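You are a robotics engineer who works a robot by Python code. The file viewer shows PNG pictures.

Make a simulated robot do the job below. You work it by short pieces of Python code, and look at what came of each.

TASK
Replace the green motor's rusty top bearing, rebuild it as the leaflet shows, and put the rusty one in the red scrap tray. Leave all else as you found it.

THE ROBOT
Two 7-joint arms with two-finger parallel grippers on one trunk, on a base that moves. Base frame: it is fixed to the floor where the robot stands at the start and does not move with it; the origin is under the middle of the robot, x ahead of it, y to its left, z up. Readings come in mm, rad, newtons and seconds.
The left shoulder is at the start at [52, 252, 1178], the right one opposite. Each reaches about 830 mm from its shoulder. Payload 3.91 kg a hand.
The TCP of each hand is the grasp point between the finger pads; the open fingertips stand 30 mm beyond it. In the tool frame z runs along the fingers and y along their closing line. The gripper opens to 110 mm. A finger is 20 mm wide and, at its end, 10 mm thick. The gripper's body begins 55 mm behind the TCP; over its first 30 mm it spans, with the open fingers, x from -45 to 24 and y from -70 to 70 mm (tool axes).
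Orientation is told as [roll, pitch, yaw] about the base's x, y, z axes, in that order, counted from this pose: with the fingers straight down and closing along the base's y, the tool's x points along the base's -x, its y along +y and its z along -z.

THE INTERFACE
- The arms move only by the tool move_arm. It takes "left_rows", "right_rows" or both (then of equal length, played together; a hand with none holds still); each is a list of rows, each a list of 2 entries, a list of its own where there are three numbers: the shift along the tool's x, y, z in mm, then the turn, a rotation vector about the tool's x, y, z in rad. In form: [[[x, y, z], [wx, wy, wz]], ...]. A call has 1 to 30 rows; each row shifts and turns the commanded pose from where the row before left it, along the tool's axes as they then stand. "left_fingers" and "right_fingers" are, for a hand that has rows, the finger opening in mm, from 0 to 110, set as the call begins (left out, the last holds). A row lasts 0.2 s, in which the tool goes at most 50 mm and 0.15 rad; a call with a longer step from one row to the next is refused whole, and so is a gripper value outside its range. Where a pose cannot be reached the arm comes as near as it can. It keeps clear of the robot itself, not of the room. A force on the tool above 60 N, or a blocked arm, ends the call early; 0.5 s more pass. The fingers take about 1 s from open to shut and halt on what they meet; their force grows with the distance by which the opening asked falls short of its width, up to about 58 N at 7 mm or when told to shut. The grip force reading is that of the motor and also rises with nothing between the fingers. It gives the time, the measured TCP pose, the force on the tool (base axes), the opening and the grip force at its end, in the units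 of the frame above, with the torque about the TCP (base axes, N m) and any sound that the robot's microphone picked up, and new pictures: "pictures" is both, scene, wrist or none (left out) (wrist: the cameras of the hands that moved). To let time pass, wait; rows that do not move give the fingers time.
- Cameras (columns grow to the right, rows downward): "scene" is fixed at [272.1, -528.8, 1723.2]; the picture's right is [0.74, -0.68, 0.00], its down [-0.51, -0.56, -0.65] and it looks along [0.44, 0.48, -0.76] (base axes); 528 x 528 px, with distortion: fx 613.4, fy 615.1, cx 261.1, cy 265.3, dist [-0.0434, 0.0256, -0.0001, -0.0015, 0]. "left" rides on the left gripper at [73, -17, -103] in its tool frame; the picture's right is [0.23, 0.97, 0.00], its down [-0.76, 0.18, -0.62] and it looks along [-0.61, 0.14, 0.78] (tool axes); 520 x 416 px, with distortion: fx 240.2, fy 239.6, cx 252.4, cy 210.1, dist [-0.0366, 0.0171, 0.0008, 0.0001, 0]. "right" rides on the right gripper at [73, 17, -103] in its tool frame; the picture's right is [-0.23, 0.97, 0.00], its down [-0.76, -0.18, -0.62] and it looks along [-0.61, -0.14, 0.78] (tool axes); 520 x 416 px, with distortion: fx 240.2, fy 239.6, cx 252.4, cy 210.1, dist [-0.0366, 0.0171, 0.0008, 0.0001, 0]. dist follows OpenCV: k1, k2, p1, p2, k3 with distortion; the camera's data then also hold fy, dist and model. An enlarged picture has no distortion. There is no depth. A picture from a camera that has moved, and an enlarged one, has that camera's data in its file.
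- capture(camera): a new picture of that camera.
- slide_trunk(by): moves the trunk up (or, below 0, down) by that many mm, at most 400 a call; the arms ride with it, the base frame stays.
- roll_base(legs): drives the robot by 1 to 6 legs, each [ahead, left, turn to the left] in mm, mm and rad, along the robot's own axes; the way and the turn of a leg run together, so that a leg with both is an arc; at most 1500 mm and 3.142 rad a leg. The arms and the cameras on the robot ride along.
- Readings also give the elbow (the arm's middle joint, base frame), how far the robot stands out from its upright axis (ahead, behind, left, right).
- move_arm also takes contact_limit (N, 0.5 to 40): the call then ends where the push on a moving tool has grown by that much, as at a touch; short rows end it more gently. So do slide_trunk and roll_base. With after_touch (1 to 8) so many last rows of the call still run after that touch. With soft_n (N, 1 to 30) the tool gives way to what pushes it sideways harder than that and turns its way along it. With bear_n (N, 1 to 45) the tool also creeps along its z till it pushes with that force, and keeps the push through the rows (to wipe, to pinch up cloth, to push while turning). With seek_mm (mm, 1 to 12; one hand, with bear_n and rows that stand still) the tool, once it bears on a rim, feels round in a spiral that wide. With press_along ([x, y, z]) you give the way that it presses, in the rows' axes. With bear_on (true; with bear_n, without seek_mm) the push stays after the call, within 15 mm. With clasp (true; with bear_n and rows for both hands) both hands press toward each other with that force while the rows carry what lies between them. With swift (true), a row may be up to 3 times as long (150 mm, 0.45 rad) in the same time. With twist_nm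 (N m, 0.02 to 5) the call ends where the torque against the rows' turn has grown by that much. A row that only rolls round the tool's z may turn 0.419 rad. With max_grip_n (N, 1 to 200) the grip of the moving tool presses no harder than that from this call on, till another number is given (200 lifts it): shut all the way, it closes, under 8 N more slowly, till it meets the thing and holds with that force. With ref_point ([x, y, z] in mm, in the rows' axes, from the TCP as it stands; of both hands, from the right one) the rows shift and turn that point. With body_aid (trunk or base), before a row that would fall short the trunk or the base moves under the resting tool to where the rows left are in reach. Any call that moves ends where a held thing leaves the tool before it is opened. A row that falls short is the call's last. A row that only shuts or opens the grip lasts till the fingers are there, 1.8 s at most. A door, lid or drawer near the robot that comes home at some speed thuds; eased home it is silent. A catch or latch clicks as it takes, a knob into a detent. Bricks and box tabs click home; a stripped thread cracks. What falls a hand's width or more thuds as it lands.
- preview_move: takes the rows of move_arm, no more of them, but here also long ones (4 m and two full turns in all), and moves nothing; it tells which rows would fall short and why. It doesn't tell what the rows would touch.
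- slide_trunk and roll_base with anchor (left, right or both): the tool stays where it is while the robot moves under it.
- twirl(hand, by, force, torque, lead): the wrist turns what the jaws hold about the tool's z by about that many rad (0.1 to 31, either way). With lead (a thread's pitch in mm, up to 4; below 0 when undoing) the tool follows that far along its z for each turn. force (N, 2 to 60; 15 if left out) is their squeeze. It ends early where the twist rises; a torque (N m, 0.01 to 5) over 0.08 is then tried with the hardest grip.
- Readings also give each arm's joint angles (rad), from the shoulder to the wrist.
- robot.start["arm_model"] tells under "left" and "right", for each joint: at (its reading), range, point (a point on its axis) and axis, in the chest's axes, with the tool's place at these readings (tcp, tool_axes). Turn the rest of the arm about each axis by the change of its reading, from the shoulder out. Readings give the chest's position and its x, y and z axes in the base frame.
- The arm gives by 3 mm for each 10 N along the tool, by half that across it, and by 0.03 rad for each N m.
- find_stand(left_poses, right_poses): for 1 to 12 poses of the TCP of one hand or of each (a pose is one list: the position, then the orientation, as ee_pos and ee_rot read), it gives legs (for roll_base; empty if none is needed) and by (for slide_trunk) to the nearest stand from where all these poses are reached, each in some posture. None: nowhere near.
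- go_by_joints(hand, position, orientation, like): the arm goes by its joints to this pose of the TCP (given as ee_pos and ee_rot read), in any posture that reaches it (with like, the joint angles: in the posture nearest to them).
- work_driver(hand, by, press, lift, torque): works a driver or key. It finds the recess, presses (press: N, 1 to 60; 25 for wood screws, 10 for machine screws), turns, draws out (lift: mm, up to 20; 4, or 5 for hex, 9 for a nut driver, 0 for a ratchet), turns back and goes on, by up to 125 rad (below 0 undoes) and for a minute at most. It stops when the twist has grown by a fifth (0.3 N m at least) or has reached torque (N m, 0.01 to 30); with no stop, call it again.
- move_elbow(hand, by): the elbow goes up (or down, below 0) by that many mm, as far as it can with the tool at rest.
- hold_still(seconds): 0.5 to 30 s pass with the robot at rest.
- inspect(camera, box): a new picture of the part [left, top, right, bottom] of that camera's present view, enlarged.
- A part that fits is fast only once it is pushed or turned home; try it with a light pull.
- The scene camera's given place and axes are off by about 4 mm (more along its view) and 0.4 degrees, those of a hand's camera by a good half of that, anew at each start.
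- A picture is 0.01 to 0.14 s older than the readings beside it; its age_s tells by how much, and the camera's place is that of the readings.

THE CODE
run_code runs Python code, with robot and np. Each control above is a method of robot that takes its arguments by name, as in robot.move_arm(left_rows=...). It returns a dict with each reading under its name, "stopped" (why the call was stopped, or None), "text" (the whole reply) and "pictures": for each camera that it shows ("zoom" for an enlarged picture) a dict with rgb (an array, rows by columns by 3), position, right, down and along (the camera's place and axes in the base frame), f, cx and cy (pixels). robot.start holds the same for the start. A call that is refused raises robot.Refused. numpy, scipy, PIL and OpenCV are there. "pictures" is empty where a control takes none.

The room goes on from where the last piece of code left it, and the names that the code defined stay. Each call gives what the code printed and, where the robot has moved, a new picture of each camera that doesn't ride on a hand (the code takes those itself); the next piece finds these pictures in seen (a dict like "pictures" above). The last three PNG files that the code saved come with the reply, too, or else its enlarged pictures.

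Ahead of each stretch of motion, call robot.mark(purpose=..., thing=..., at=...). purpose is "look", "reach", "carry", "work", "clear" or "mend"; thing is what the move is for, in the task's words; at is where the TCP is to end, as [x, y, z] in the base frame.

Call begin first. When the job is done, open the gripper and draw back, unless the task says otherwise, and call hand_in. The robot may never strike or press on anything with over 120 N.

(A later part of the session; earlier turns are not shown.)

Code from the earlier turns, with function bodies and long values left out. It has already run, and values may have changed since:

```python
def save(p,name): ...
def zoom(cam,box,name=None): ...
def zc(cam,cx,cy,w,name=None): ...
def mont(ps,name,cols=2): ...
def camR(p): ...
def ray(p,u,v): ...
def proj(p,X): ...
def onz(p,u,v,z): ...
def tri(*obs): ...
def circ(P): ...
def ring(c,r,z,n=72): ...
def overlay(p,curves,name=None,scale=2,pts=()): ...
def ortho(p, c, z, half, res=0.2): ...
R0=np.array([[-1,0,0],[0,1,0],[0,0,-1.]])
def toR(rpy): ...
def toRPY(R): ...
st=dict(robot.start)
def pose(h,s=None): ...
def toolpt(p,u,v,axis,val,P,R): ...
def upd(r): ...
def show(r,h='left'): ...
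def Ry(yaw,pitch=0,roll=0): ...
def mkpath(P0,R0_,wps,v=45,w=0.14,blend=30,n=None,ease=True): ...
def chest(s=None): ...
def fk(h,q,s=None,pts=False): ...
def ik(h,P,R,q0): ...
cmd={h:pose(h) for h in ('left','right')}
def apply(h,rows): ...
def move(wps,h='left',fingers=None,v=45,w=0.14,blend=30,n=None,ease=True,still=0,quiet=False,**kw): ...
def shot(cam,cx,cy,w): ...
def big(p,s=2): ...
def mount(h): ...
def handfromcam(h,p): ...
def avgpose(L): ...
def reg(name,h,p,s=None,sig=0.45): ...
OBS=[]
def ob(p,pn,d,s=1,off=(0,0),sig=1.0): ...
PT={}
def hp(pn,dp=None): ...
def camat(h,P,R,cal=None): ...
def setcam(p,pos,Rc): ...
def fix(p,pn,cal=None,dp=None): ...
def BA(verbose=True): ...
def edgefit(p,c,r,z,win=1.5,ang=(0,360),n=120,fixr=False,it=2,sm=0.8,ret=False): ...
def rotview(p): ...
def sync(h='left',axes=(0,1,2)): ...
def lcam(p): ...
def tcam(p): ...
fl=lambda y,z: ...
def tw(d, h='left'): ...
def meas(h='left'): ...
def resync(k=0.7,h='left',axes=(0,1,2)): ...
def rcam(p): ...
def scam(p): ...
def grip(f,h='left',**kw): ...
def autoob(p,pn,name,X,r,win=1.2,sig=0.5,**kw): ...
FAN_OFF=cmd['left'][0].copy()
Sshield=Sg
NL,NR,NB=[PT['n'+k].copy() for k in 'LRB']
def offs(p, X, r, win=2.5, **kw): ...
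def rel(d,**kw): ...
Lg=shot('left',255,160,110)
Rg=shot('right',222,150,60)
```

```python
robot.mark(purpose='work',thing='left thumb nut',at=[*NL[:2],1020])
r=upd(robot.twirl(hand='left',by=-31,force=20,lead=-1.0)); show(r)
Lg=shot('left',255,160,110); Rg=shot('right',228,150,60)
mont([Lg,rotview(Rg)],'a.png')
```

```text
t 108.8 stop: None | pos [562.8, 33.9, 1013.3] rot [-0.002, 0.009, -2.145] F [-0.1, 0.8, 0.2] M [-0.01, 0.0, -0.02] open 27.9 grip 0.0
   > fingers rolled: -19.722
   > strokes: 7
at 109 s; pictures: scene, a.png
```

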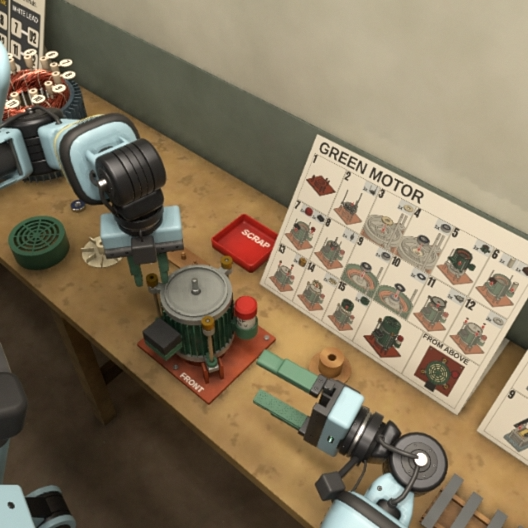

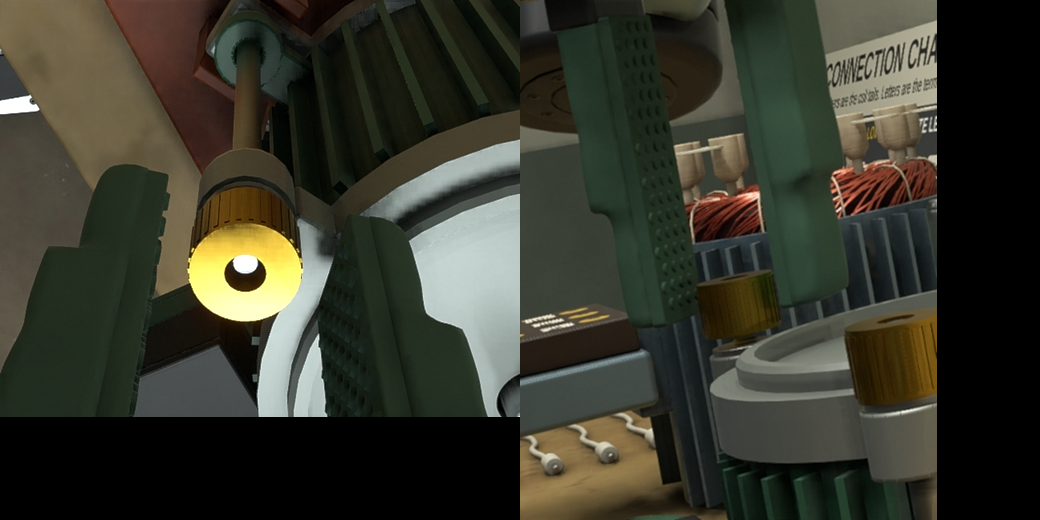

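```python
print(r['text'])
offs(Lg,NL+[0,0,3],9,win=1.5)
Sg=shot('scene',152,280,30); q=scam(Sg)
for z in (989,990,991): print(z,edgefit(q,NL,9,z,1.5,ang=(150,330)))
print('before',edgefit(scam(Sshield),NL,9,987.2,1.5))
save(Sg,'a.png')
```

```text
time_s: 108.8
left_ee_pos: [562.8, 33.9, 1013.3]
left_ee_rot: [-0.002, 0.009, -2.145]
left_ft_force: [-0.1, 0.8, 0.2]
left_mean force: [-0.33, 0.05, 0.1]
left_moment: [-0.01, 0.0, -0.02]
left_opening: 27.9
left_grasp_force: 0.0
left_joint angles: [1.639, 0.572, -1.105, 2.117, -1.674, 1.958, 2.656]
left_elbow: [557.9, 322.0, 1091.2]
right_ee_pos: [558.7, -253.4, 1023.4]
right_ee_rot: [1.665, -0.077, 0.294]
right_ft_force: [0.2, -0.1, 0.2]
right_mean force: [-0.21, 0.01, -0.08]
right_moment: [0.02, 0.03, 0.01]
right_opening: 110.1
right_grasp_force: 0.0
right_joint angles: [1.047, 0.538, -0.517, 1.44, -0.712, 1.672, -2.972]
right_elbow: [312.7, -467.0, 956.3]
trunk travel left (down, up): [-434.0, 80.0]
robot x, y, heading: [148.6, -16.7, -0.196]
stands out: [598.0, 280.0, 483.0, 487.0]
chest position: [181.2, -22.5, 1183.1]
chest axes: [[0.9038, -0.1818, -0.3873], [0.1972, 0.9804, 0.0], [0.3797, -0.0764, 0.9219]]
fingers rolled: -19.722
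strokes: 7
   expect [ 1.06 -0.25  7.37] seen [0.63 0.08 7.37] r 9.0 by size [0.63 0.08 7.37] 0.008 120 hand [ 563.05   33.17 1012.85] [  -0.15    0.51 -122.79]
989 (array([562.94,  34.04]), 9.45, 0.18, 113)
990 (array([562.56,  33.27]), 9.45, 0.15, 113)
991 (array([562.17,  32.5 ]), 9.44, 0.175, 114)
before (array([562.27,  32.68]), 8.98, 0.004, 111)
at 109 s; pictures: a.png
```

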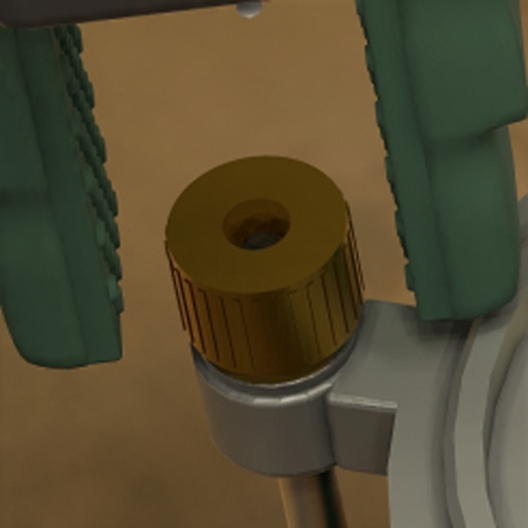

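```python
r=upd(robot.twirl(hand='left',by=-31,force=20,lead=-1.0)); show(r); print(r['left_joint angles'],r['left_elbow'])
Lg=shot('left',255,160,110); Rg=shot('right',228,150,60); Sg=shot('scene',152,278,40)
mont([Lg,rotview(Rg),Sg],'a.png',3)
```

```text
t 136.1 stop: it has come off its thread and is still held | pos [563.0, 32.2, 1017.3] rot [-0.007, 0.003, -2.137] F [-0.2, 0.2, -0.4] M [0.01, -0.01, 0.04] open 16.0 grip 15.9
   > fingers rolled: -6.283
   > strokes: 3
   > stopped: it has come off its thread and is still held
[1.719, 0.595, -1.182, 2.112, -1.62, 1.892, 2.67] [562.7, 328.8, 1113.1]
at 136 s; pictures: scene, a.png
```

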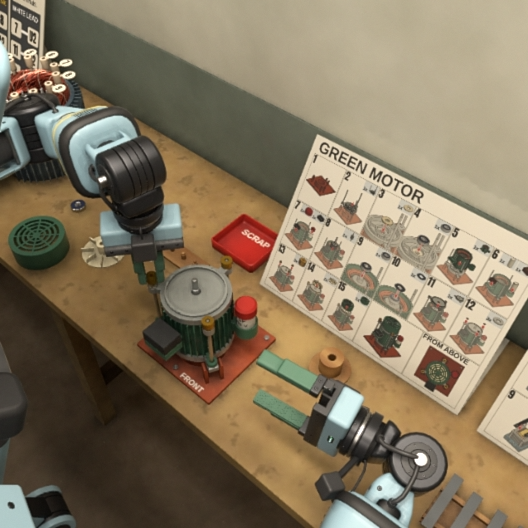

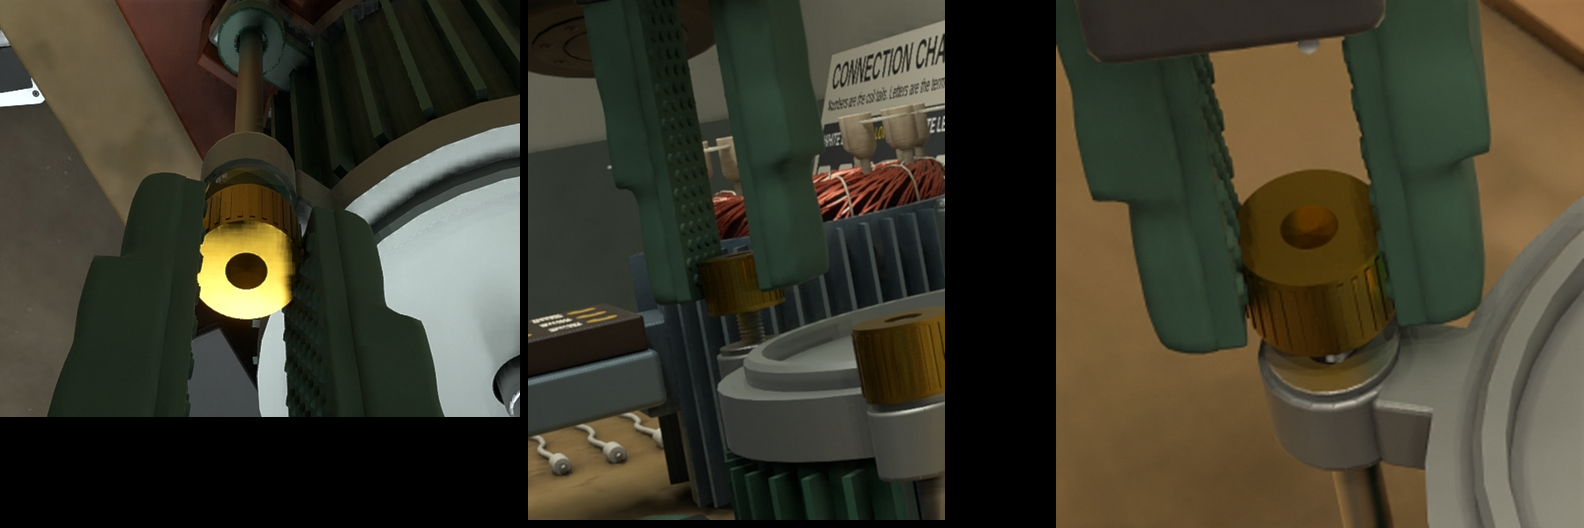

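```python
def hardsync(h='left'):
    cmd[h]=meas(h); print('   hardsync',cmd[h][0],np.degrees(toRPY(cmd[h][1])))
def yawnow():
    y=np.degrees(toRPY(cmd['left'][1])[2]); return y+360 if (y<-60 and st['left_joint angles'][6]>0) else y
def spin(pts,y1,v=45,first=0,last=0):
    # waypoints with the yaw spread over the middle legs, in proportion to their length
    y0=yawnow(); P=[cmd['left'][0]]+[np.array(p,float) for p in pts]
    L=np.array([np.linalg.norm(P[i+1]-P[i]) for i in range(len(pts))]); W=L.copy(); W[:first]=0
    if last: W[-last:]=0
    f=np.cumsum(W)/W.sum(); out=[]; yp=y0
    for i,p in enumerate(P[1:]):
        y=y0+(y1-y0)*f[i]
        if abs(y-yp)>150: out.append(((P[i]+p)/2,Ry((y+yp)/2)))
        out.append((p,Ry(y))); yp=y
    return out
def path(wps,slow=None,**kw):
    # one call: a quick blended path, then a slow straight end
    h='left'; mk={k:kw.pop(k) for k in('v','w','blend') if k in kw}; fingers=kw.pop('fingers',None)
    rows=mkpath(*cmd[h],wps,**mk); keep=cmd[h]; apply(h,rows)
    if slow is not None: rows=rows+mkpath(*cmd[h],[(slow,None)],v=5,ease=False)+[[[0,0,0],[0,0,0]]]
    cmd[h]=keep
    pv=robot.preview_move(left_rows=rows)['text']
    if 'short' in pv: raise RuntimeError(pv)
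    a={'left_rows':rows}
    if fingers is not None: a['left_fingers']=fingers
    r=upd(robot.move_arm(**a,**kw)); apply(h,rows); show(r); print('   cmd',cmd[h][0],np.degrees(toRPY(cmd[h][1])),'read-cmd',pose(h)[0]-cmd[h][0],'elbow',r['left_elbow'],'rows',len(rows)); return r
hardsync(); offs(Lg,NL+[0,0,8],9,win=1.5)
SPOT={'L':np.array([650,128.]),'R':np.array([646,166.]),'B':np.array([642,204.])}
robot.mark(purpose='carry',thing='left thumb nut',at=[*SPOT['L'],855])
p=cmd['left'][0].copy()
r=move([(p+[0,0,14],None)],v=7)
r=path(spin([p+[0,0,30],[*(SPOT['L']+[-15,0]),1020],[*SPOT['L'],900],[*SPOT['L'],868]],141,last=1),blend=40)
r=move([([*SPOT['L'],846],None)],v=3,ease=False,contact_limit=3); sync(axes=(2,))
Lg=shot('left',255,160,110); Sg=shot('scene',152,278,40)
mont([Lg,Sg],'a.png')
```

```text
hardsync [ 562.37   32.15 1017.92] [  -0.41    0.18 -122.48]
   expect [-0.3  -0.13  7.29] seen [0.17 0.18 7.29] r 9.03 by size [-0.07  0.13  7.71] 0.049 92 hand [ 562.37   32.15 1017.92] [  -0.41    0.18 -122.48]
t 137.3 stop: None | pos [561.6, 32.3, 1031.7] rot [-0.007, 0.003, -2.137] F [0.2, -0.6, -0.1] M [0.03, 0.0, 0.03] open 15.8 grip 43.4
   > left joints allow a turn about the tool's z of: [5.585, -0.349]
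   cmd [ 562.37   32.15 1031.92] [  -0.41    0.18 -122.48] read-cmd [-0.77  0.15 -0.22]
t 140.6 stop: None | pos [649.7, 128.1, 870.1] rot [-0.003, 0.002, 2.463] F [0.4, -0.7, -0.5] M [-0.01, -0.01, 0.0] open 15.8 grip 43.4
   > left joints allow a turn about the tool's z of: [3.491, -2.443]
   cmd [650. 128. 868.] [  0.   0. 141.] read-cmd [-0.3  0.1  2.1] elbow [519.6, 402.6, 1099.2] rows 15
t 142.6 stop: stopped in row 8 (left hand): the force on the tool changed by as much as was asked; the commanded pose now lies on the row's line, as far along as the tool got | pos [649.9, 128.7, 854.0] rot [-0.003, 0.002, 2.463] F [-0.4, 0.6, 0.6] M [0.0, -0.01, -0.03] open 15.8 grip 43.1
   > left joints allow a turn about the tool's z of: [3.491, -2.443]
   > stopped in row 8 (left hand): the force on the tool changed by as much as was asked; the commanded pose now lies on the row's line, as far along as the tool got
   cmd [650. 128. 846.] [  0.   0. 141.] read-cmd [-0.1  0.7  8. ]
at 143 s; pictures: scene, a.png
```

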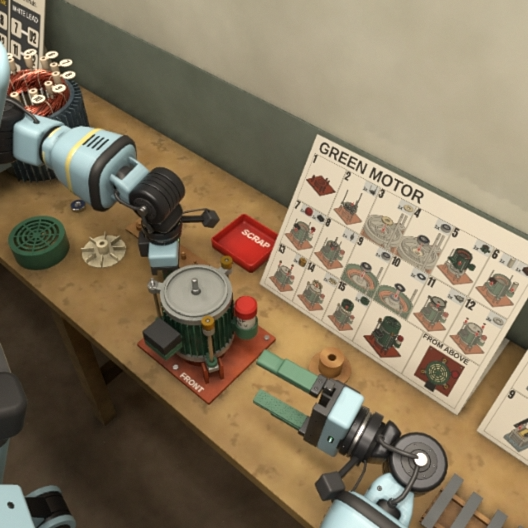

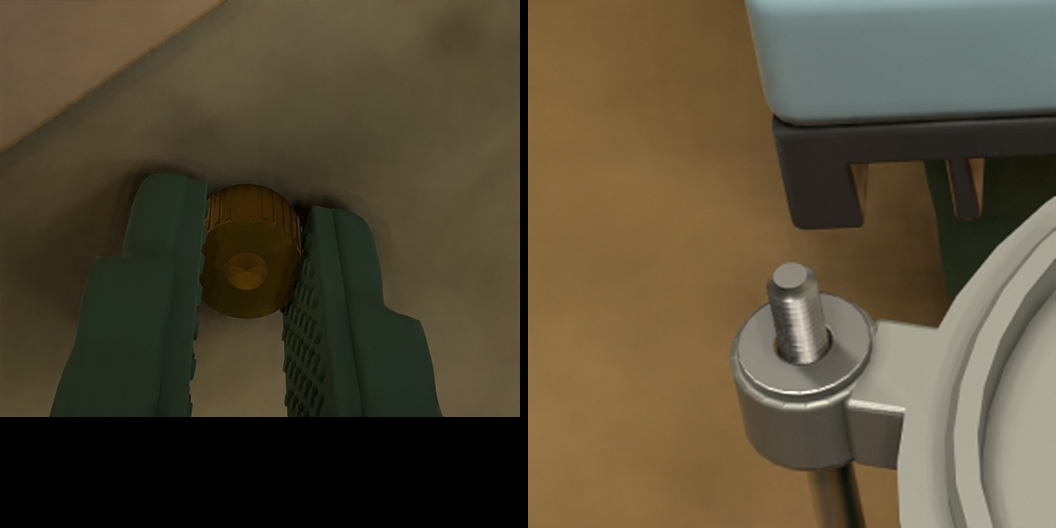

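```python
NUT={}; resync(1.0); NUT['L']=cmd['left'][0].copy()
robot.mark(purpose='clear',thing='left thumb nut',at=(NUT['L']+[0,0,40]).tolist())
grip(30)
robot.mark(purpose='reach',thing='right thumb nut',at=[*NR[:2],1010])
p=cmd['left'][0].copy()
r=path(spin([p+[0,0,50],p+[-5,-10,200],[*NR[:2],1062],[*NR[:2],1030]],6,first=1,last=1),slow=[*NR[:2],1016],blend=40)
Lg=shot('left',255,160,110); Rg=shot('right',225,170,60)
X1,X2=offs(Lg,NR,9,win=1.5)
mont([Lg,rotview(Rg)],'a.png')
```

```text
resync [651.09 128.04 853.78] -> [651.09 128.04 853.78]
t 143.1 stop: None | pos [649.9, 128.8, 853.9] rot [-0.003, 0.002, 2.463] F [0.1, 0.7, -0.5] M [0.03, -0.05, 0.02] open 30.8 grip 0.0
   > left joints allow a turn about the tool's z of: [3.491, -2.443]
t 148.3 stop: None | pos [575.4, -86.6, 1014.7] rot [0.001, 0.006, 0.108] F [0.0, 0.4, 0.0] M [0.0, -0.03, 0.02] open 30.8 grip 0.1
   > left joints allow a turn about the tool's z of: [1.571, -4.363]
   cmd [ 576.    -87.57 1016.  ] [0. 0. 6.] read-cmd [-0.6   0.97 -1.3 ] elbow [584.9, 220.9, 1172.8] rows 25
   expect [ 0.32 -0.07  2.12] seen [-0.21 -0.13  2.12] r 9.03 by size [-0.45 -0.18  2.55] 0.05 116 hand [ 575.84  -87.51 1014.82] [-0.03  0.34  6.17]
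at 148 s; pictures: scene, a.png
```

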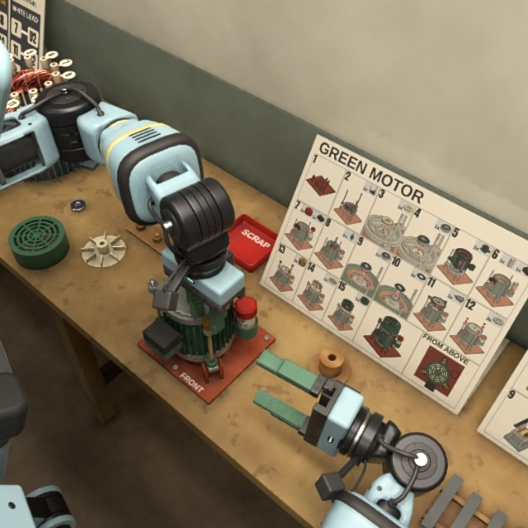

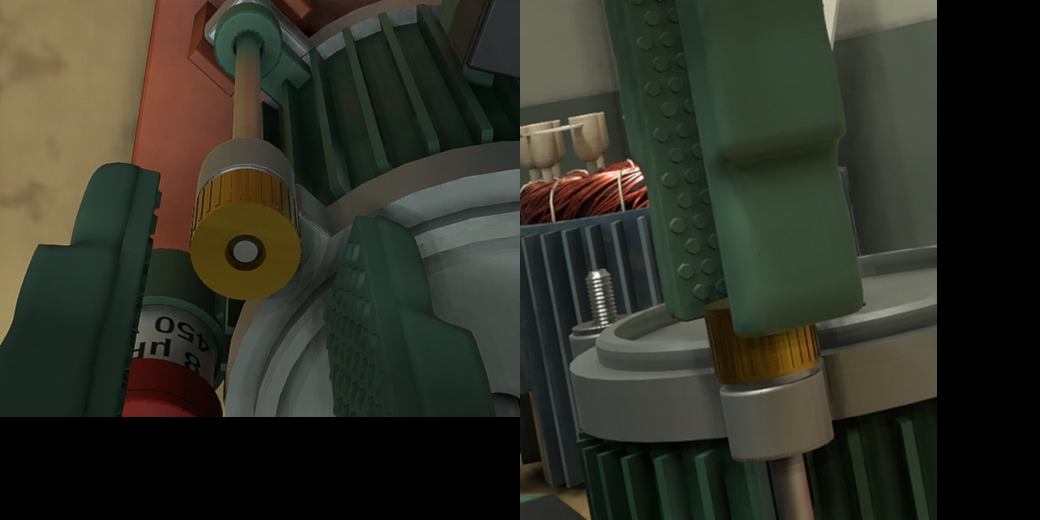

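```python
def undo(N,name):
    robot.mark(purpose='work',thing=name,at=[*N[:2],1018])
    for i in range(3):
        r=upd(robot.twirl(hand='left',by=-31,force=20,lead=-1.0)); show(r); print(r['left_joint angles'],r['left_elbow'])
        if r['stopped']: break
    return r
r=rel((-0.2,-0.1,-4.3),v=4,fingers=26)
Lg=shot('left',255,160,110); X1,X2=offs(Lg,NR,9,win=1.5)
if np.hypot(*X1[:2])<1.6 and 5<X1[2]<8: undo(NR,'right thumb nut')
Lg=shot('left',255,160,110); Rg=shot('right',225,170,60)
mont([Lg,rotview(Rg)],'a.png')
```

```text
t 149.0 stop: None | pos [574.2, -87.5, 1011.0] rot [-0.001, 0.006, 0.108] F [0.0, 1.1, -0.4] M [0.01, 0.03, -0.02] open 25.7 grip 0.0
   > left joints allow a turn about the tool's z of: [1.571, -4.363]
   cmd [ 575.82  -87.69 1011.7 ] [0. 0. 6.] read-cmd [-1.62  0.19 -0.7 ]
   expect [0.8  0.78 5.96] seen [1.15 0.12 5.96] r 9.04 by size [0.83 0.05 6.52] 0.045 117 hand [ 575.42  -88.38 1010.99] [-0.1   0.32  6.18]
t 220.2 stop: None | pos [574.2, -86.6, 1012.7] rot [-0.001, 0.013, -2.156] F [0.6, -0.2, 0.4] M [-0.03, 0.0, 0.02] open 27.9 grip 0.0
   > fingers rolled: -19.722
   > strokes: 7
[1.808, 0.25, -1.299, 1.777, -1.686, 1.84, 2.674] [580.2, 213.0, 1128.0]
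t 259.2 stop: it has come off its thread and is still held | pos [574.2, -88.9, 1018.5] rot [-0.005, 0.017, -2.146] F [1.0, 0.4, -0.1] M [0.0, -0.05, 0.0] open 16.1 grip 16.4
   > fingers rolled: -9.425
   > strokes: 4
   > stopped: it has come off its thread and is still held
[1.911, 0.264, -1.398, 1.773, -1.6, 1.752, 2.697] [581.4, 212.3, 1161.7]
at 259 s; pictures: scene, a.png
```

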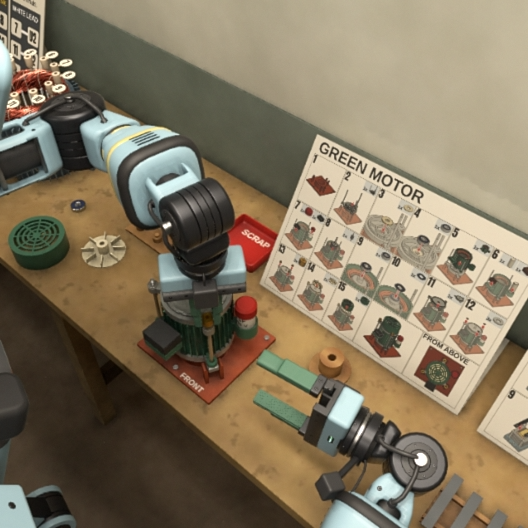

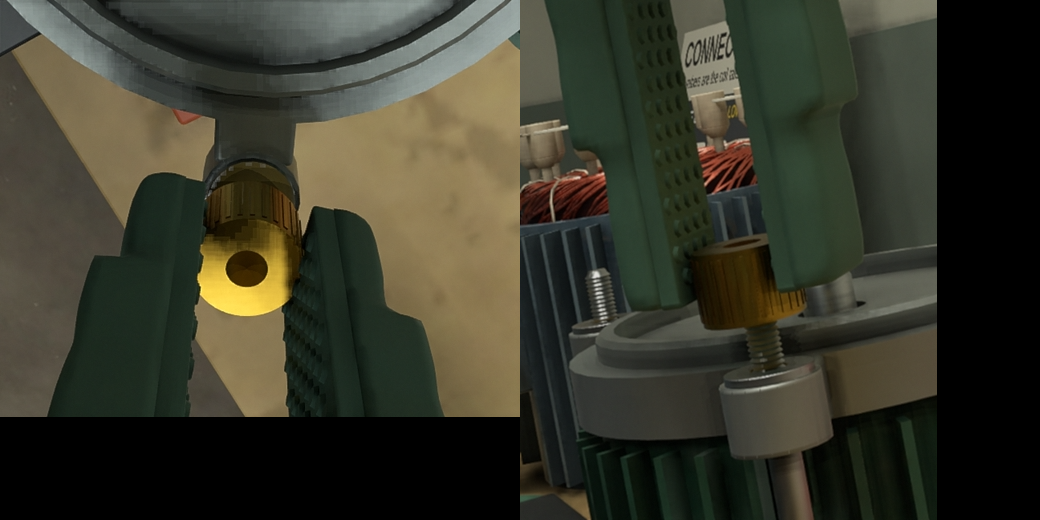

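```python
def setnut(k,name,via):
    hardsync(); robot.mark(purpose='carry',thing=name,at=[*SPOT[k],855])
    p=cmd['left'][0].copy()
    move([(p+[0,0,14],None)],v=7)
    path(spin([p+[0,0,36],via,[*SPOT[k],910],[*SPOT[k],866]],141,last=1),blend=40)
    r=move([([*SPOT[k],846],None)],v=3,ease=False,contact_limit=3); sync(axes=(2,))
    resync(1.0); NUT[k]=cmd['left'][0].copy(); return r
r=setnut('R','right thumb nut',[635,140,1045])
La_=shot('left',255,160,200)
if r['stopped'] and 852<NUT['R'][2]<858:
    robot.mark(purpose='clear',thing='right thumb nut',at=(NUT['R']+[0,0,40]).tolist())
    grip(30)
    robot.mark(purpose='reach',thing='rear thumb nut',at=[*NB[:2],1010])
    p=cmd['left'][0].copy()
    r=path(spin([p+[0,0,50],p+[5,-20,195],[*NB[:2],1058],[*NB[:2],1030]],6,first=1,last=1),slow=[*NB[:2],1016],blend=40)
    Lg=shot('left',255,160,110); Rg=shot('right',238,220,60)
    X1,X2=offs(Lg,NB,9,win=1.5)
    mont([La_,Lg,rotview(Rg)],'a.png',3)
```

```text
hardsync [ 575.03  -89.41 1018.99] [  -0.21    1.   -122.96]
t 260.5 stop: None | pos [575.7, -86.9, 1033.9] rot [-0.005, 0.016, -2.146] F [-0.2, -0.4, -0.6] M [-0.01, 0.0, 0.0] open 15.4 grip 43.6
   > left joints allow a turn about the tool's z of: [5.585, -0.349]
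   cmd [ 575.03  -89.41 1032.99] [  -0.21    1.   -122.96] read-cmd [0.67 2.51 0.91]
t 263.9 stop: None | pos [648.6, 165.6, 865.2] rot [0.003, 0.0, 2.462] F [-0.4, 0.8, -1.2] M [0.02, -0.02, 0.04] open 15.4 grip 43.7
   > left joints allow a turn about the tool's z of: [3.491, -2.618]
   cmd [646. 166. 866.] [  0.   0. 141.] read-cmd [ 2.6 -0.4 -0.8] elbow [495.9, 431.9, 1105.3] rows 15
t 265.5 stop: stopped in row 6 (left hand): the force on the tool changed by as much as was asked; the commanded pose now lies on the row's line, as far along as the tool got | pos [646.7, 167.3, 854.6] rot [0.003, 0.0, 2.464] F [0.4, 0.1, 0.4] M [-0.02, 0.01, -0.02] open 15.4 grip 42.9
   > left joints allow a turn about the tool's z of: [3.491, -2.618]
   > stopped in row 6 (left hand): the force on the tool changed by as much as was asked; the commanded pose now lies on the row's line, as far along as the tool got
   cmd [646. 166. 846.] [  0.   0. 141.] read-cmd [0.7 1.3 8.6]
   resync [647.26 166.79 854.39] -> [647.26 166.79 854.39]
t 266.1 stop: None | pos [646.6, 167.3, 854.5] rot [0.003, 0.0, 2.464] F [-0.4, 0.2, -0.4] M [-0.02, 0.01, -0.02] open 30.5 grip 0.0
   > left joints allow a turn about the tool's z of: [3.491, -2.618]
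t 271.4 stop: None | pos [672.9, -15.6, 1018.9] rot [-0.005, 0.001, 0.104] F [-0.9, 0.5, 0.0] M [0.02, -0.02, 0.01] open 30.5 grip 0.0
   > left joints allow a turn about the tool's z of: [1.222, -4.538]
   cmd [ 673.6  -15.7 1016. ] [0. 0. 6.] read-cmd [-0.7  0.1  2.9] elbow [577.9, 277.9, 1174.2] rows 25
   expect [ 0.67  0.86 -2.24] seen [ 1.4   0.97 -2.24] r 9.09 by size [ 0.67  0.81 -0.91] 0.05 115 hand [ 673.05  -16.49 1018.92] [-0.22  0.07  5.97]
at 271 s; pictures: scene, a.png
```

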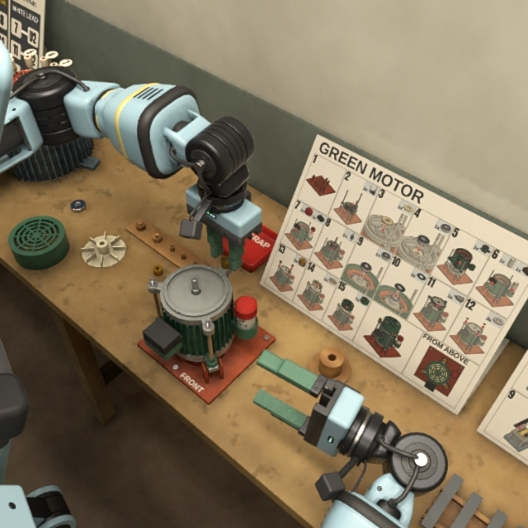

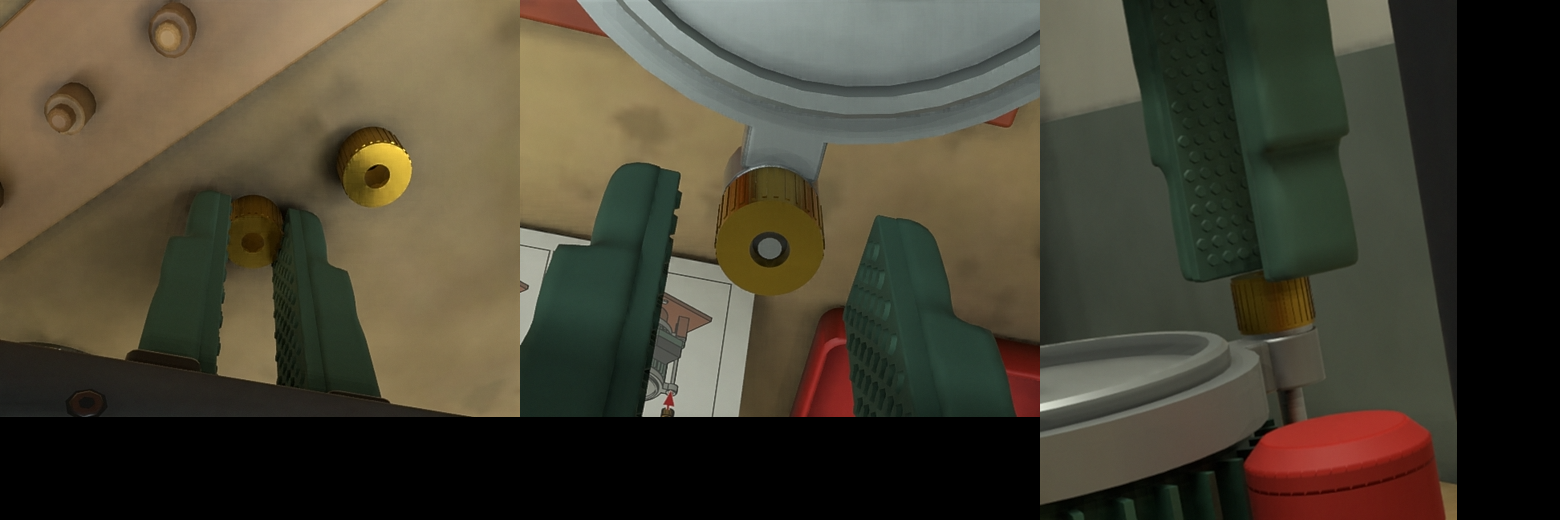

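```python
r=rel((0.8,0.7,-8),v=4,fingers=26)
Lg=shot('left',255,160,110); X1,X2=offs(Lg,NB,9,win=1.5)
if np.hypot(*X1[:2])<1.6 and 5<X1[2]<8.2: undo(NB,'rear thumb nut')
Lg=shot('left',255,160,110); Rg=shot('right',238,220,60)
mont([Lg,rotview(Rg)],'a.png')
```

```text
t 272.4 stop: None | pos [673.6, -13.3, 1009.3] rot [-0.005, 0.001, 0.104] F [1.1, -0.6, 0.0] M [-0.02, 0.0, -0.01] open 25.8 grip 0.1
   > left joints allow a turn about the tool's z of: [1.222, -4.712]
   cmd [ 674.32  -14.92 1008.  ] [0. 0. 6.] read-cmd [-0.72  1.62  1.3 ]
   expect [-0.01 -1.38  7.4 ] seen [-0.08 -0.93  7.4 ] r 9.27 by size [-2.17 -1.36 11.04] 0.123 117 hand [ 673.49  -14.25 1009.26] [-0.2   0.08  5.94]
t 343.4 stop: None | pos [673.4, -14.1, 1013.6] rot [0.011, 0.0, -1.787] F [-0.8, 0.2, 0.0] M [-0.03, 0.02, -0.01] open 28.3 grip 0.0
   > fingers rolled: -20.071
   > strokes: 7
[1.799, 0.428, -1.239, 1.627, -1.73, 1.833, 2.704] [580.9, 270.2, 1128.9]
t 371.2 stop: it has come off its thread and is still held | pos [673.3, -13.3, 1018.4] rot [0.01, 0.0, -1.785] F [0.1, -0.4, -0.4] M [0.02, -0.04, 0.0] open 17.3 grip 15.6
   > fingers rolled: -6.283
   > strokes: 3
   > stopped: it has come off its thread and is still held
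[1.857, 0.44, -1.302, 1.625, -1.679, 1.791, 2.712] [575.8, 272.9, 1142.4]
at 371 s; pictures: scene, a.png
```

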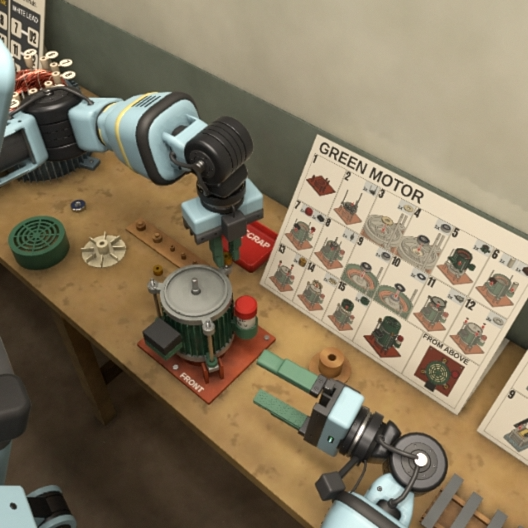

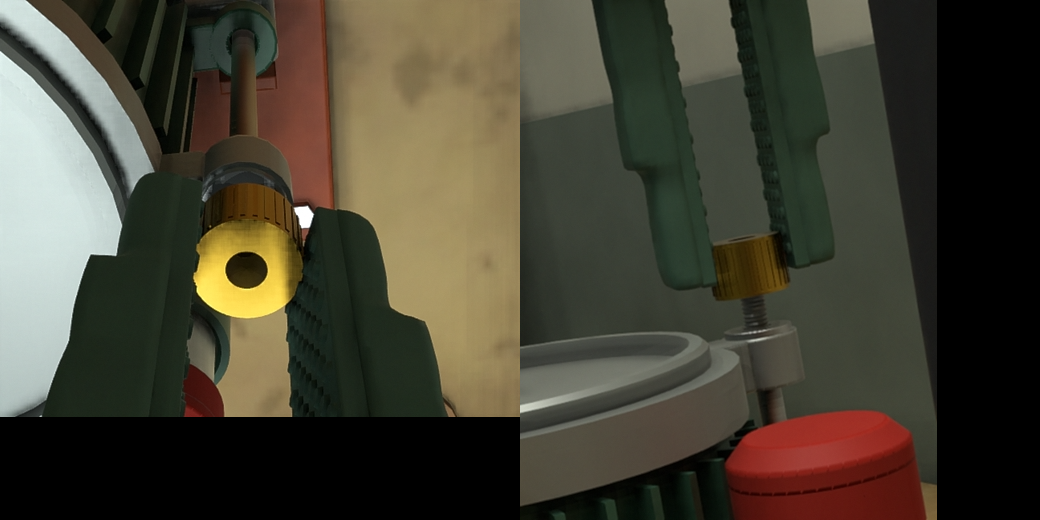

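```python
r=setnut('B','rear thumb nut',[648,170,1040])
Lpeg=shot('left',200,100,220); reg('L4','left',Lpeg)
SwL=shot('scene',152,285,22); SwR=shot('scene',208,328,22); SwB=shot('scene',226,265,22)
RwL=shot('right',218,146,22); RwR=shot('right',213,173,26); RwB=shot('right',229,222,22)
mont([SwL,SwR,SwB,rotview(RwL),rotview(RwR),rotview(RwB)],'a.png',3); save(Lpeg,'b.png')
```

```text
hardsync [ 673.08  -14.25 1017.79] [   0.55    0.07 -102.28]
t 372.4 stop: None | pos [673.9, -15.5, 1032.3] rot [0.009, 0.003, -1.787] F [0.1, 0.4, 0.0] M [0.0, 0.01, -0.05] open 16.6 grip 40.5
   > left joints allow a turn about the tool's z of: [5.585, -0.175]
   cmd [ 673.08  -14.25 1031.79] [   0.55    0.07 -102.28] read-cmd [ 0.82 -1.25  0.51]
t 376.4 stop: None | pos [640.6, 204.9, 866.0] rot [-0.002, -0.003, 2.46] F [-0.5, 0.6, -1.1] M [0.01, -0.01, 0.0] open 16.6 grip 40.3
   > left joints allow a turn about the tool's z of: [3.316, -2.618]
   cmd [642. 204. 866.] [  0.   0. 141.] read-cmd [-1.4  0.9  0. ] elbow [477.1, 461.2, 1112.4] rows 18
t 378.1 stop: stopped in row 6 (left hand): the force on the tool changed by as much as was asked; the commanded pose now lies on the row's line, as far along as the tool got | pos [641.4, 203.6, 854.0] rot [-0.002, -0.003, 2.46] F [0.5, 0.1, 0.5] M [0.02, -0.01, -0.04] open 16.6 grip 40.4
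   > left joints allow a turn about the tool's z of: [3.316, -2.618]
   > stopped in row 6 (left hand): the force on the tool changed by as much as was asked; the commanded pose now lies on the row's line, as far along as the tool got
   cmd [642. 204. 846.] [  0.   0. 141.] read-cmd [-0.6 -0.4  8. ]
   resync [641.78 203.07 854.47] -> [641.78 203.07 854.47]
Traceback (most recent call last):
  File "code39", line 3, in <module>
    Lpeg=shot('left',200,100,220); reg('L4','left',Lpeg)
  File "code14", line 3, in shot
    p=zc(cam,cx,cy,w); p['cmd']=(cmd['left'][0].copy(),cmd['left'][1].copy()); p['cam']=cam; p['read']=pose('left'); return p
  File "code2", line 7, in zc
    return zoom(cam,[int(cx-w/2),int(cy-w/2),int(cx+w/2),int(cy+w/2)],name)
  File "code2", line 3, in zoom
    r=robot.inspect(camera=cam,box=box); p=r['pictures']['zoom']
Refused: -10 is not a number from 0 to 416
at 378 s; pictures: scene
```

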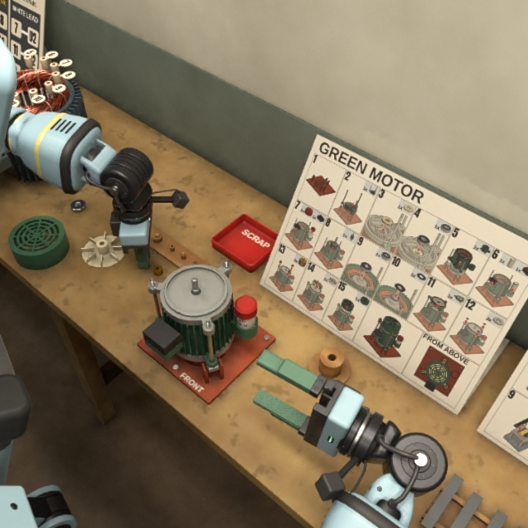

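```python
Lpeg=shot('left',215,130,260); reg('L4','left',Lpeg)
SwL=shot('scene',152,285,22); SwR=shot('scene',208,328,22); SwB=shot('scene',226,265,22)
RwL=shot('right',218,146,22); RwR=shot('right',213,173,26); RwB=shot('right',229,222,22)
mont([SwL,SwR,SwB,rotview(RwL),rotview(RwR),rotview(RwB)],'a.png',3); save(big(Lpeg),'b.png')
```

```text
at 378 s; pictures: a.png, b.png
```

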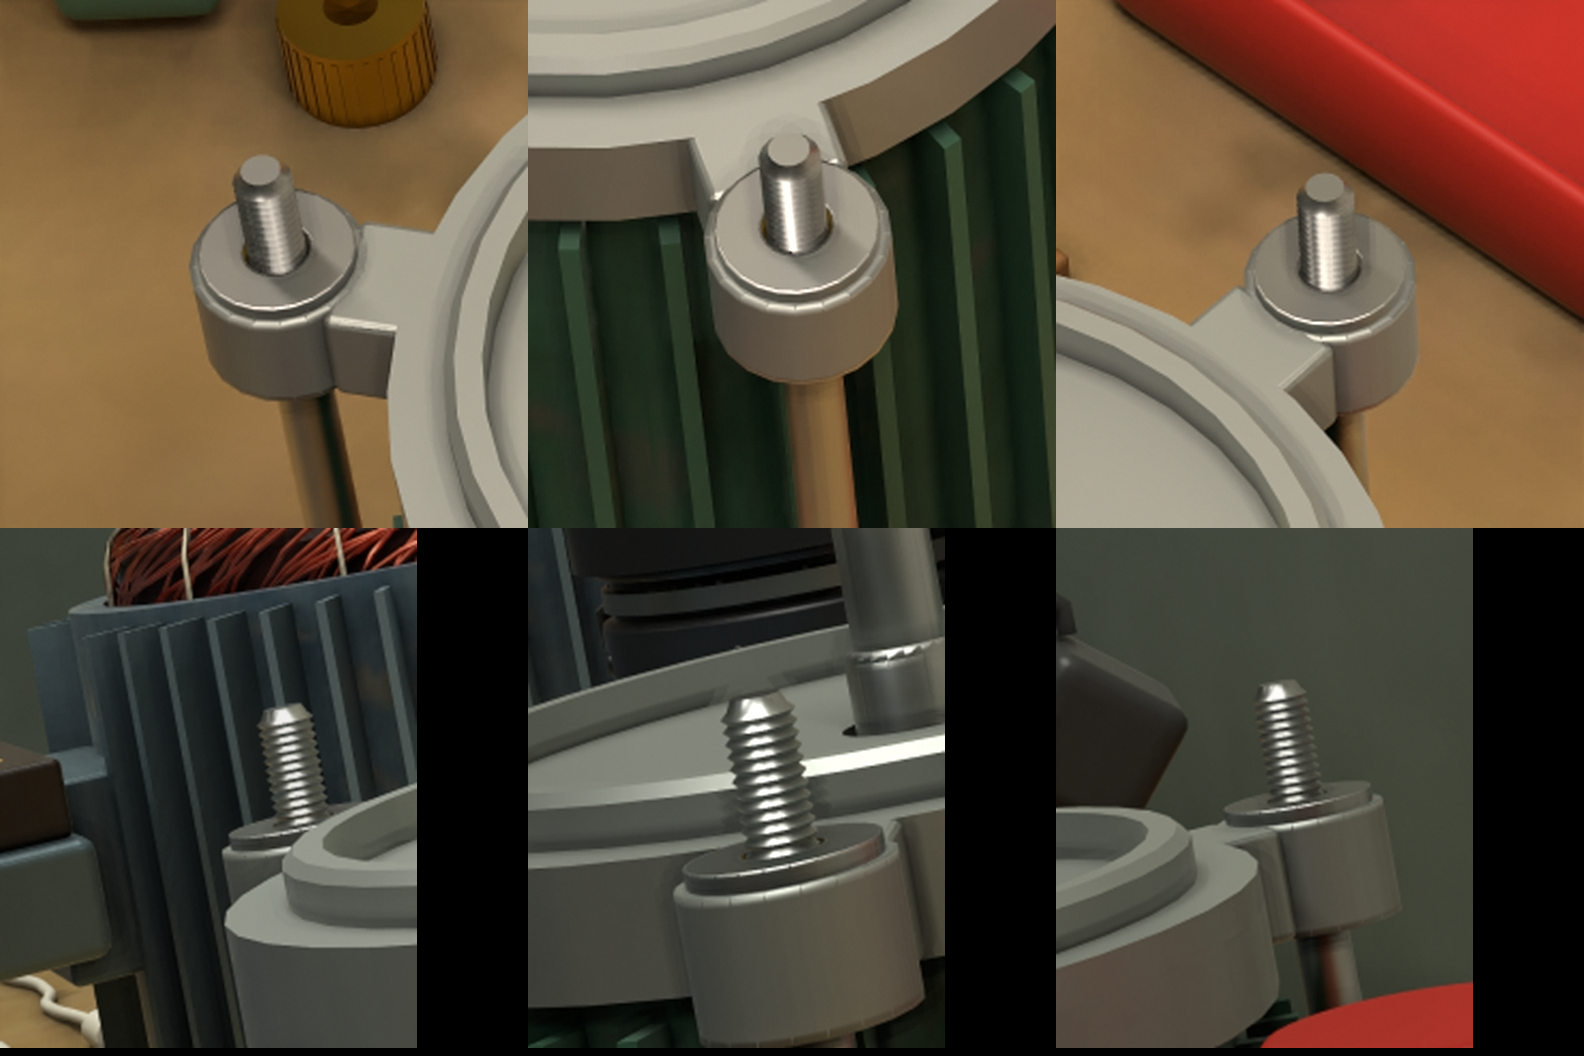

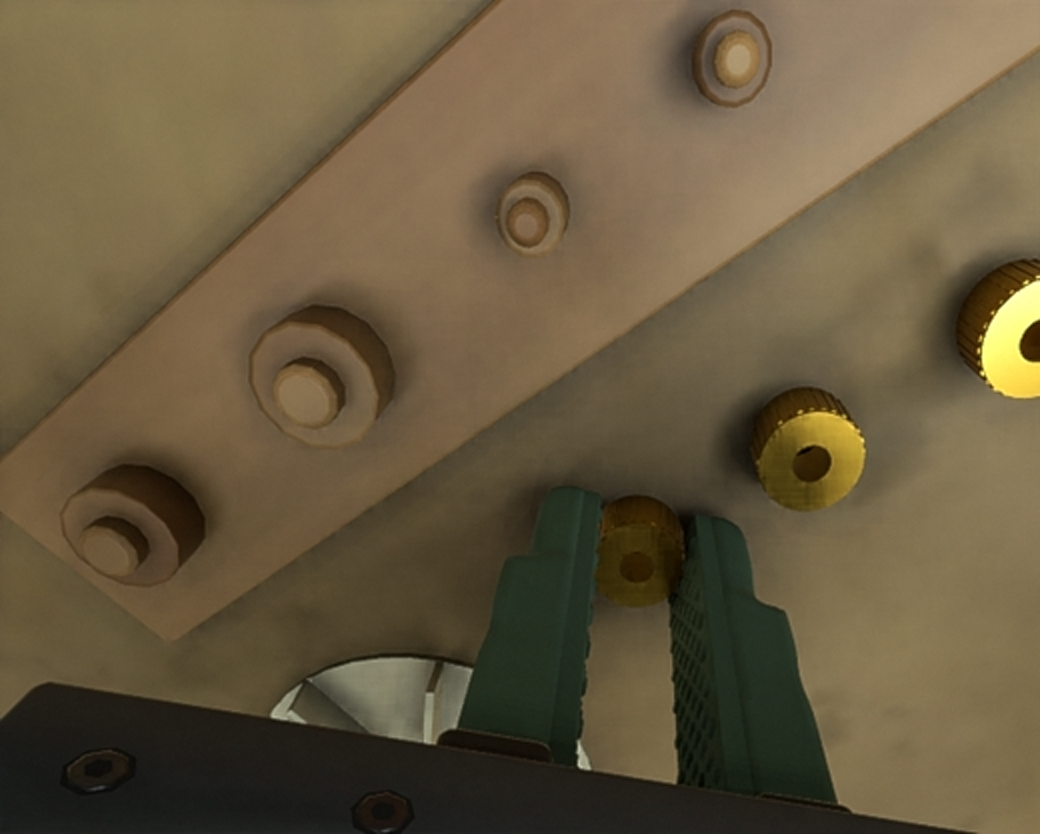

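```python
Sp=shot('scene',172,249,44)
OBS[:]=[o for o in OBS if not(o[2] in('p1','p2','p3') and o[1] in('R1','L2','L3','L1'))]
ob(Lpeg,'L4',dict(p2=(736,61),p3=(526,223),p4=(305,394),p5=(108,547)),2,sig=0.6)
reg('L5','left',La_,{'left_ee_pos':La_['read'][0],'left_ee_rot':toRPY(La_['read'][1])})
ob(La_,'L5',dict(p1=(169,37),p2=(60,119)),sig=0.6)
for n,p in (('L',SwL),('R',SwR),('B',SwB)):
    for z in (975,975.5): print(n,z,edgefit(scam(p),PT['n'+n],8,z,0.7))
    print('rod tip',onz(scam(p),*{'L':(260,170),'R':(789-528,150),'B':(1325-1056,187)}[n],986), PT['n'+n])
save(big(Sp),'a.png')
```

```text
L 975 (array([561.65,  31.79]), 7.79, 0.025, 106)
L 975.5 (array([561.46,  31.42]), 7.78, 0.027, 102)
rod tip [562.32  33.08 986.  ] [562.33  32.61 987.21]
R 975 (array([575.85, -88.24]), 7.93, 0.091, 109)
R 975.5 (array([575.56, -88.64]), 7.82, 0.068, 106)
rod tip [576.37 -87.57 986.  ] [576.   -87.57 986.95]
B 975 (array([672.99, -15.98]), 8.3, 0.14, 86)
B 975.5 (array([672.85, -16.24]), 8.32, 0.174, 73)
rod tip [673.64 -15.34 986.  ] [673.6  -15.7  986.67]
at 378 s; pictures: a.png
```

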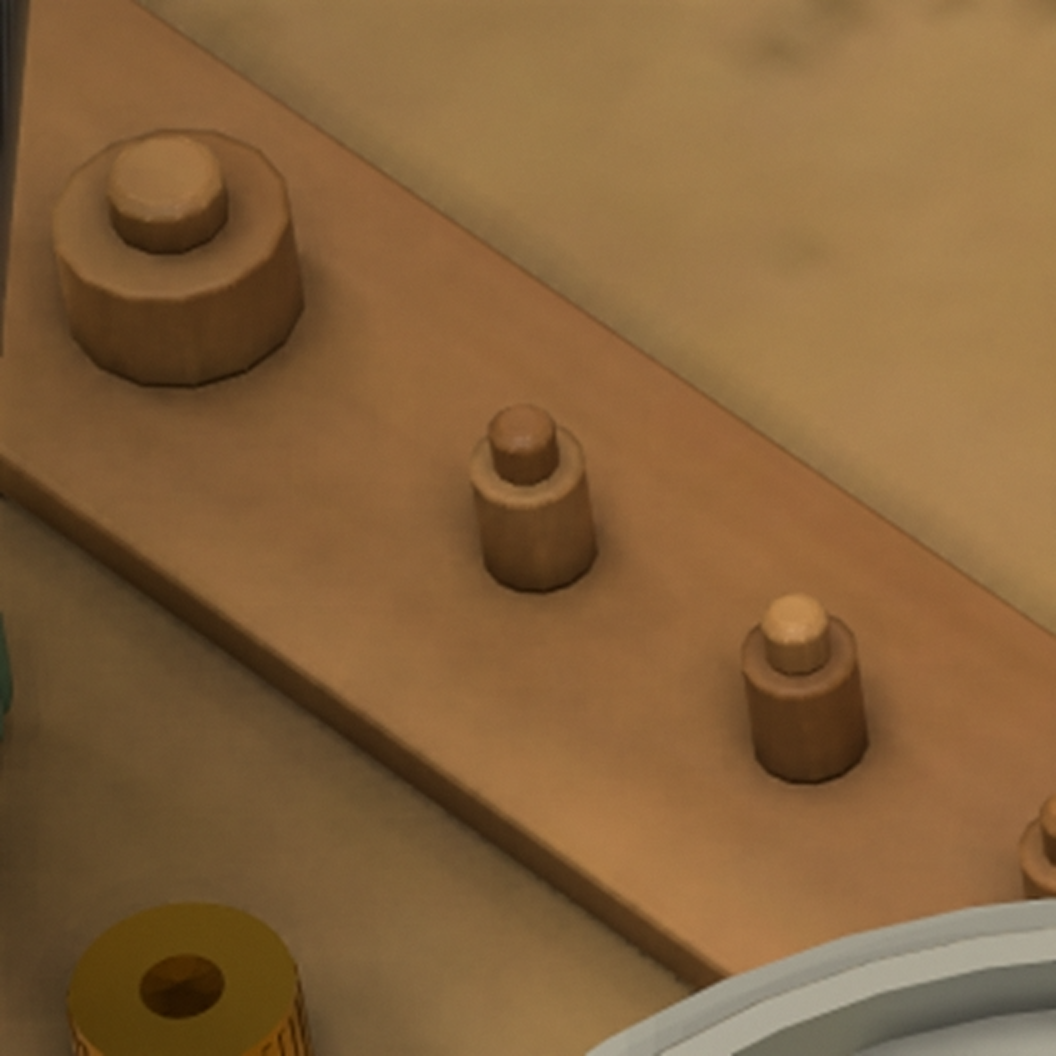

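```python
OBS[:]=[o for o in OBS if not(o[2] in('p2','p3','p4') and o[1]=='S')]
ob(Sp,'S',dict(p4=(166,178),p3=(522,432),p2=(795,620)),2,sig=0.8)
ob(Sshield,'S',dict(p1=(792-528,61)),sig=0.8)
BA()
AX=np.mean([PT['n'+k][:2] for k in 'LRB'],0); NL,NR,NB=[PT['n'+k].copy() for k in 'LRB']; print(AX)
q=scam(Sp)
print('shoulder p4',edgefit(q,PT['p4'],9.5,PT['p4'][2]-4,1.5),'p3',edgefit(q,PT['p3'],4.5,PT['p3'][2]-4,1.))
overlay(q,[ring(PT['p3'],2.7,PT['p3'][2]-0.7),ring(PT['p3'],4.5,PT['p3'][2]-5),ring(PT['p4'],4.7,PT['p4'][2]-0.7),ring(PT['p4'],9.5,PT['p4'][2]-5),ring(PT['p4'],9.5,PT['p4'][2]-15)],'a.png')
```

```text
left [-0.63  1.35  0.03] [-1.73  1.62 -1.37]
right [-1.85 -0.86 -1.07] [ 3.15 -1.62  2.69]
S [ 2.66 -2.38 -4.04] [-2.09  2.63 -3.26]
fin [ 9.7  55.69 29.87]
FL [520.18  55.61 823.75]; FR [ 539.54 -117.91  824.41]; boltBL [675.95  61.26 833.5 ]; boltF [539.09 -31.04 832.09]; brg [628.6  426.96 830.82]; fan [ 603.29  -23.27 1005.37]; hub [ 603.15  -23.47 1015.79]; nB [672.61 -15.58 987.94]; nL [561.68  32.7  988.38]; nR [575.33 -87.33 988.05]; p1 [706.36 128.06 838.32]; p2 [703.1  159.56 839.52]; p3 [699.64 191.47 839.04]; p4 [695.04 234.19 839.46]; p5 [689.55 284.43 838.85]; 
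big res [('R1', 'FL', [-0.5, -1.9]), ('L2', '@L2:b', [-2.2, 0.7]), ('R2', '@L2:a', [-0.2, 2.2]), ('S', 'p1', [-2.3, -0.3])] rms 0.5888815908026926
[603.21 -23.41]
shoulder p4 (array([694.85, 234.18]), 9.83, 0.088, 120) p3 (array([699.77, 191.65]), 4.75, 0.08, 94)
at 378 s; pictures: a.png
```

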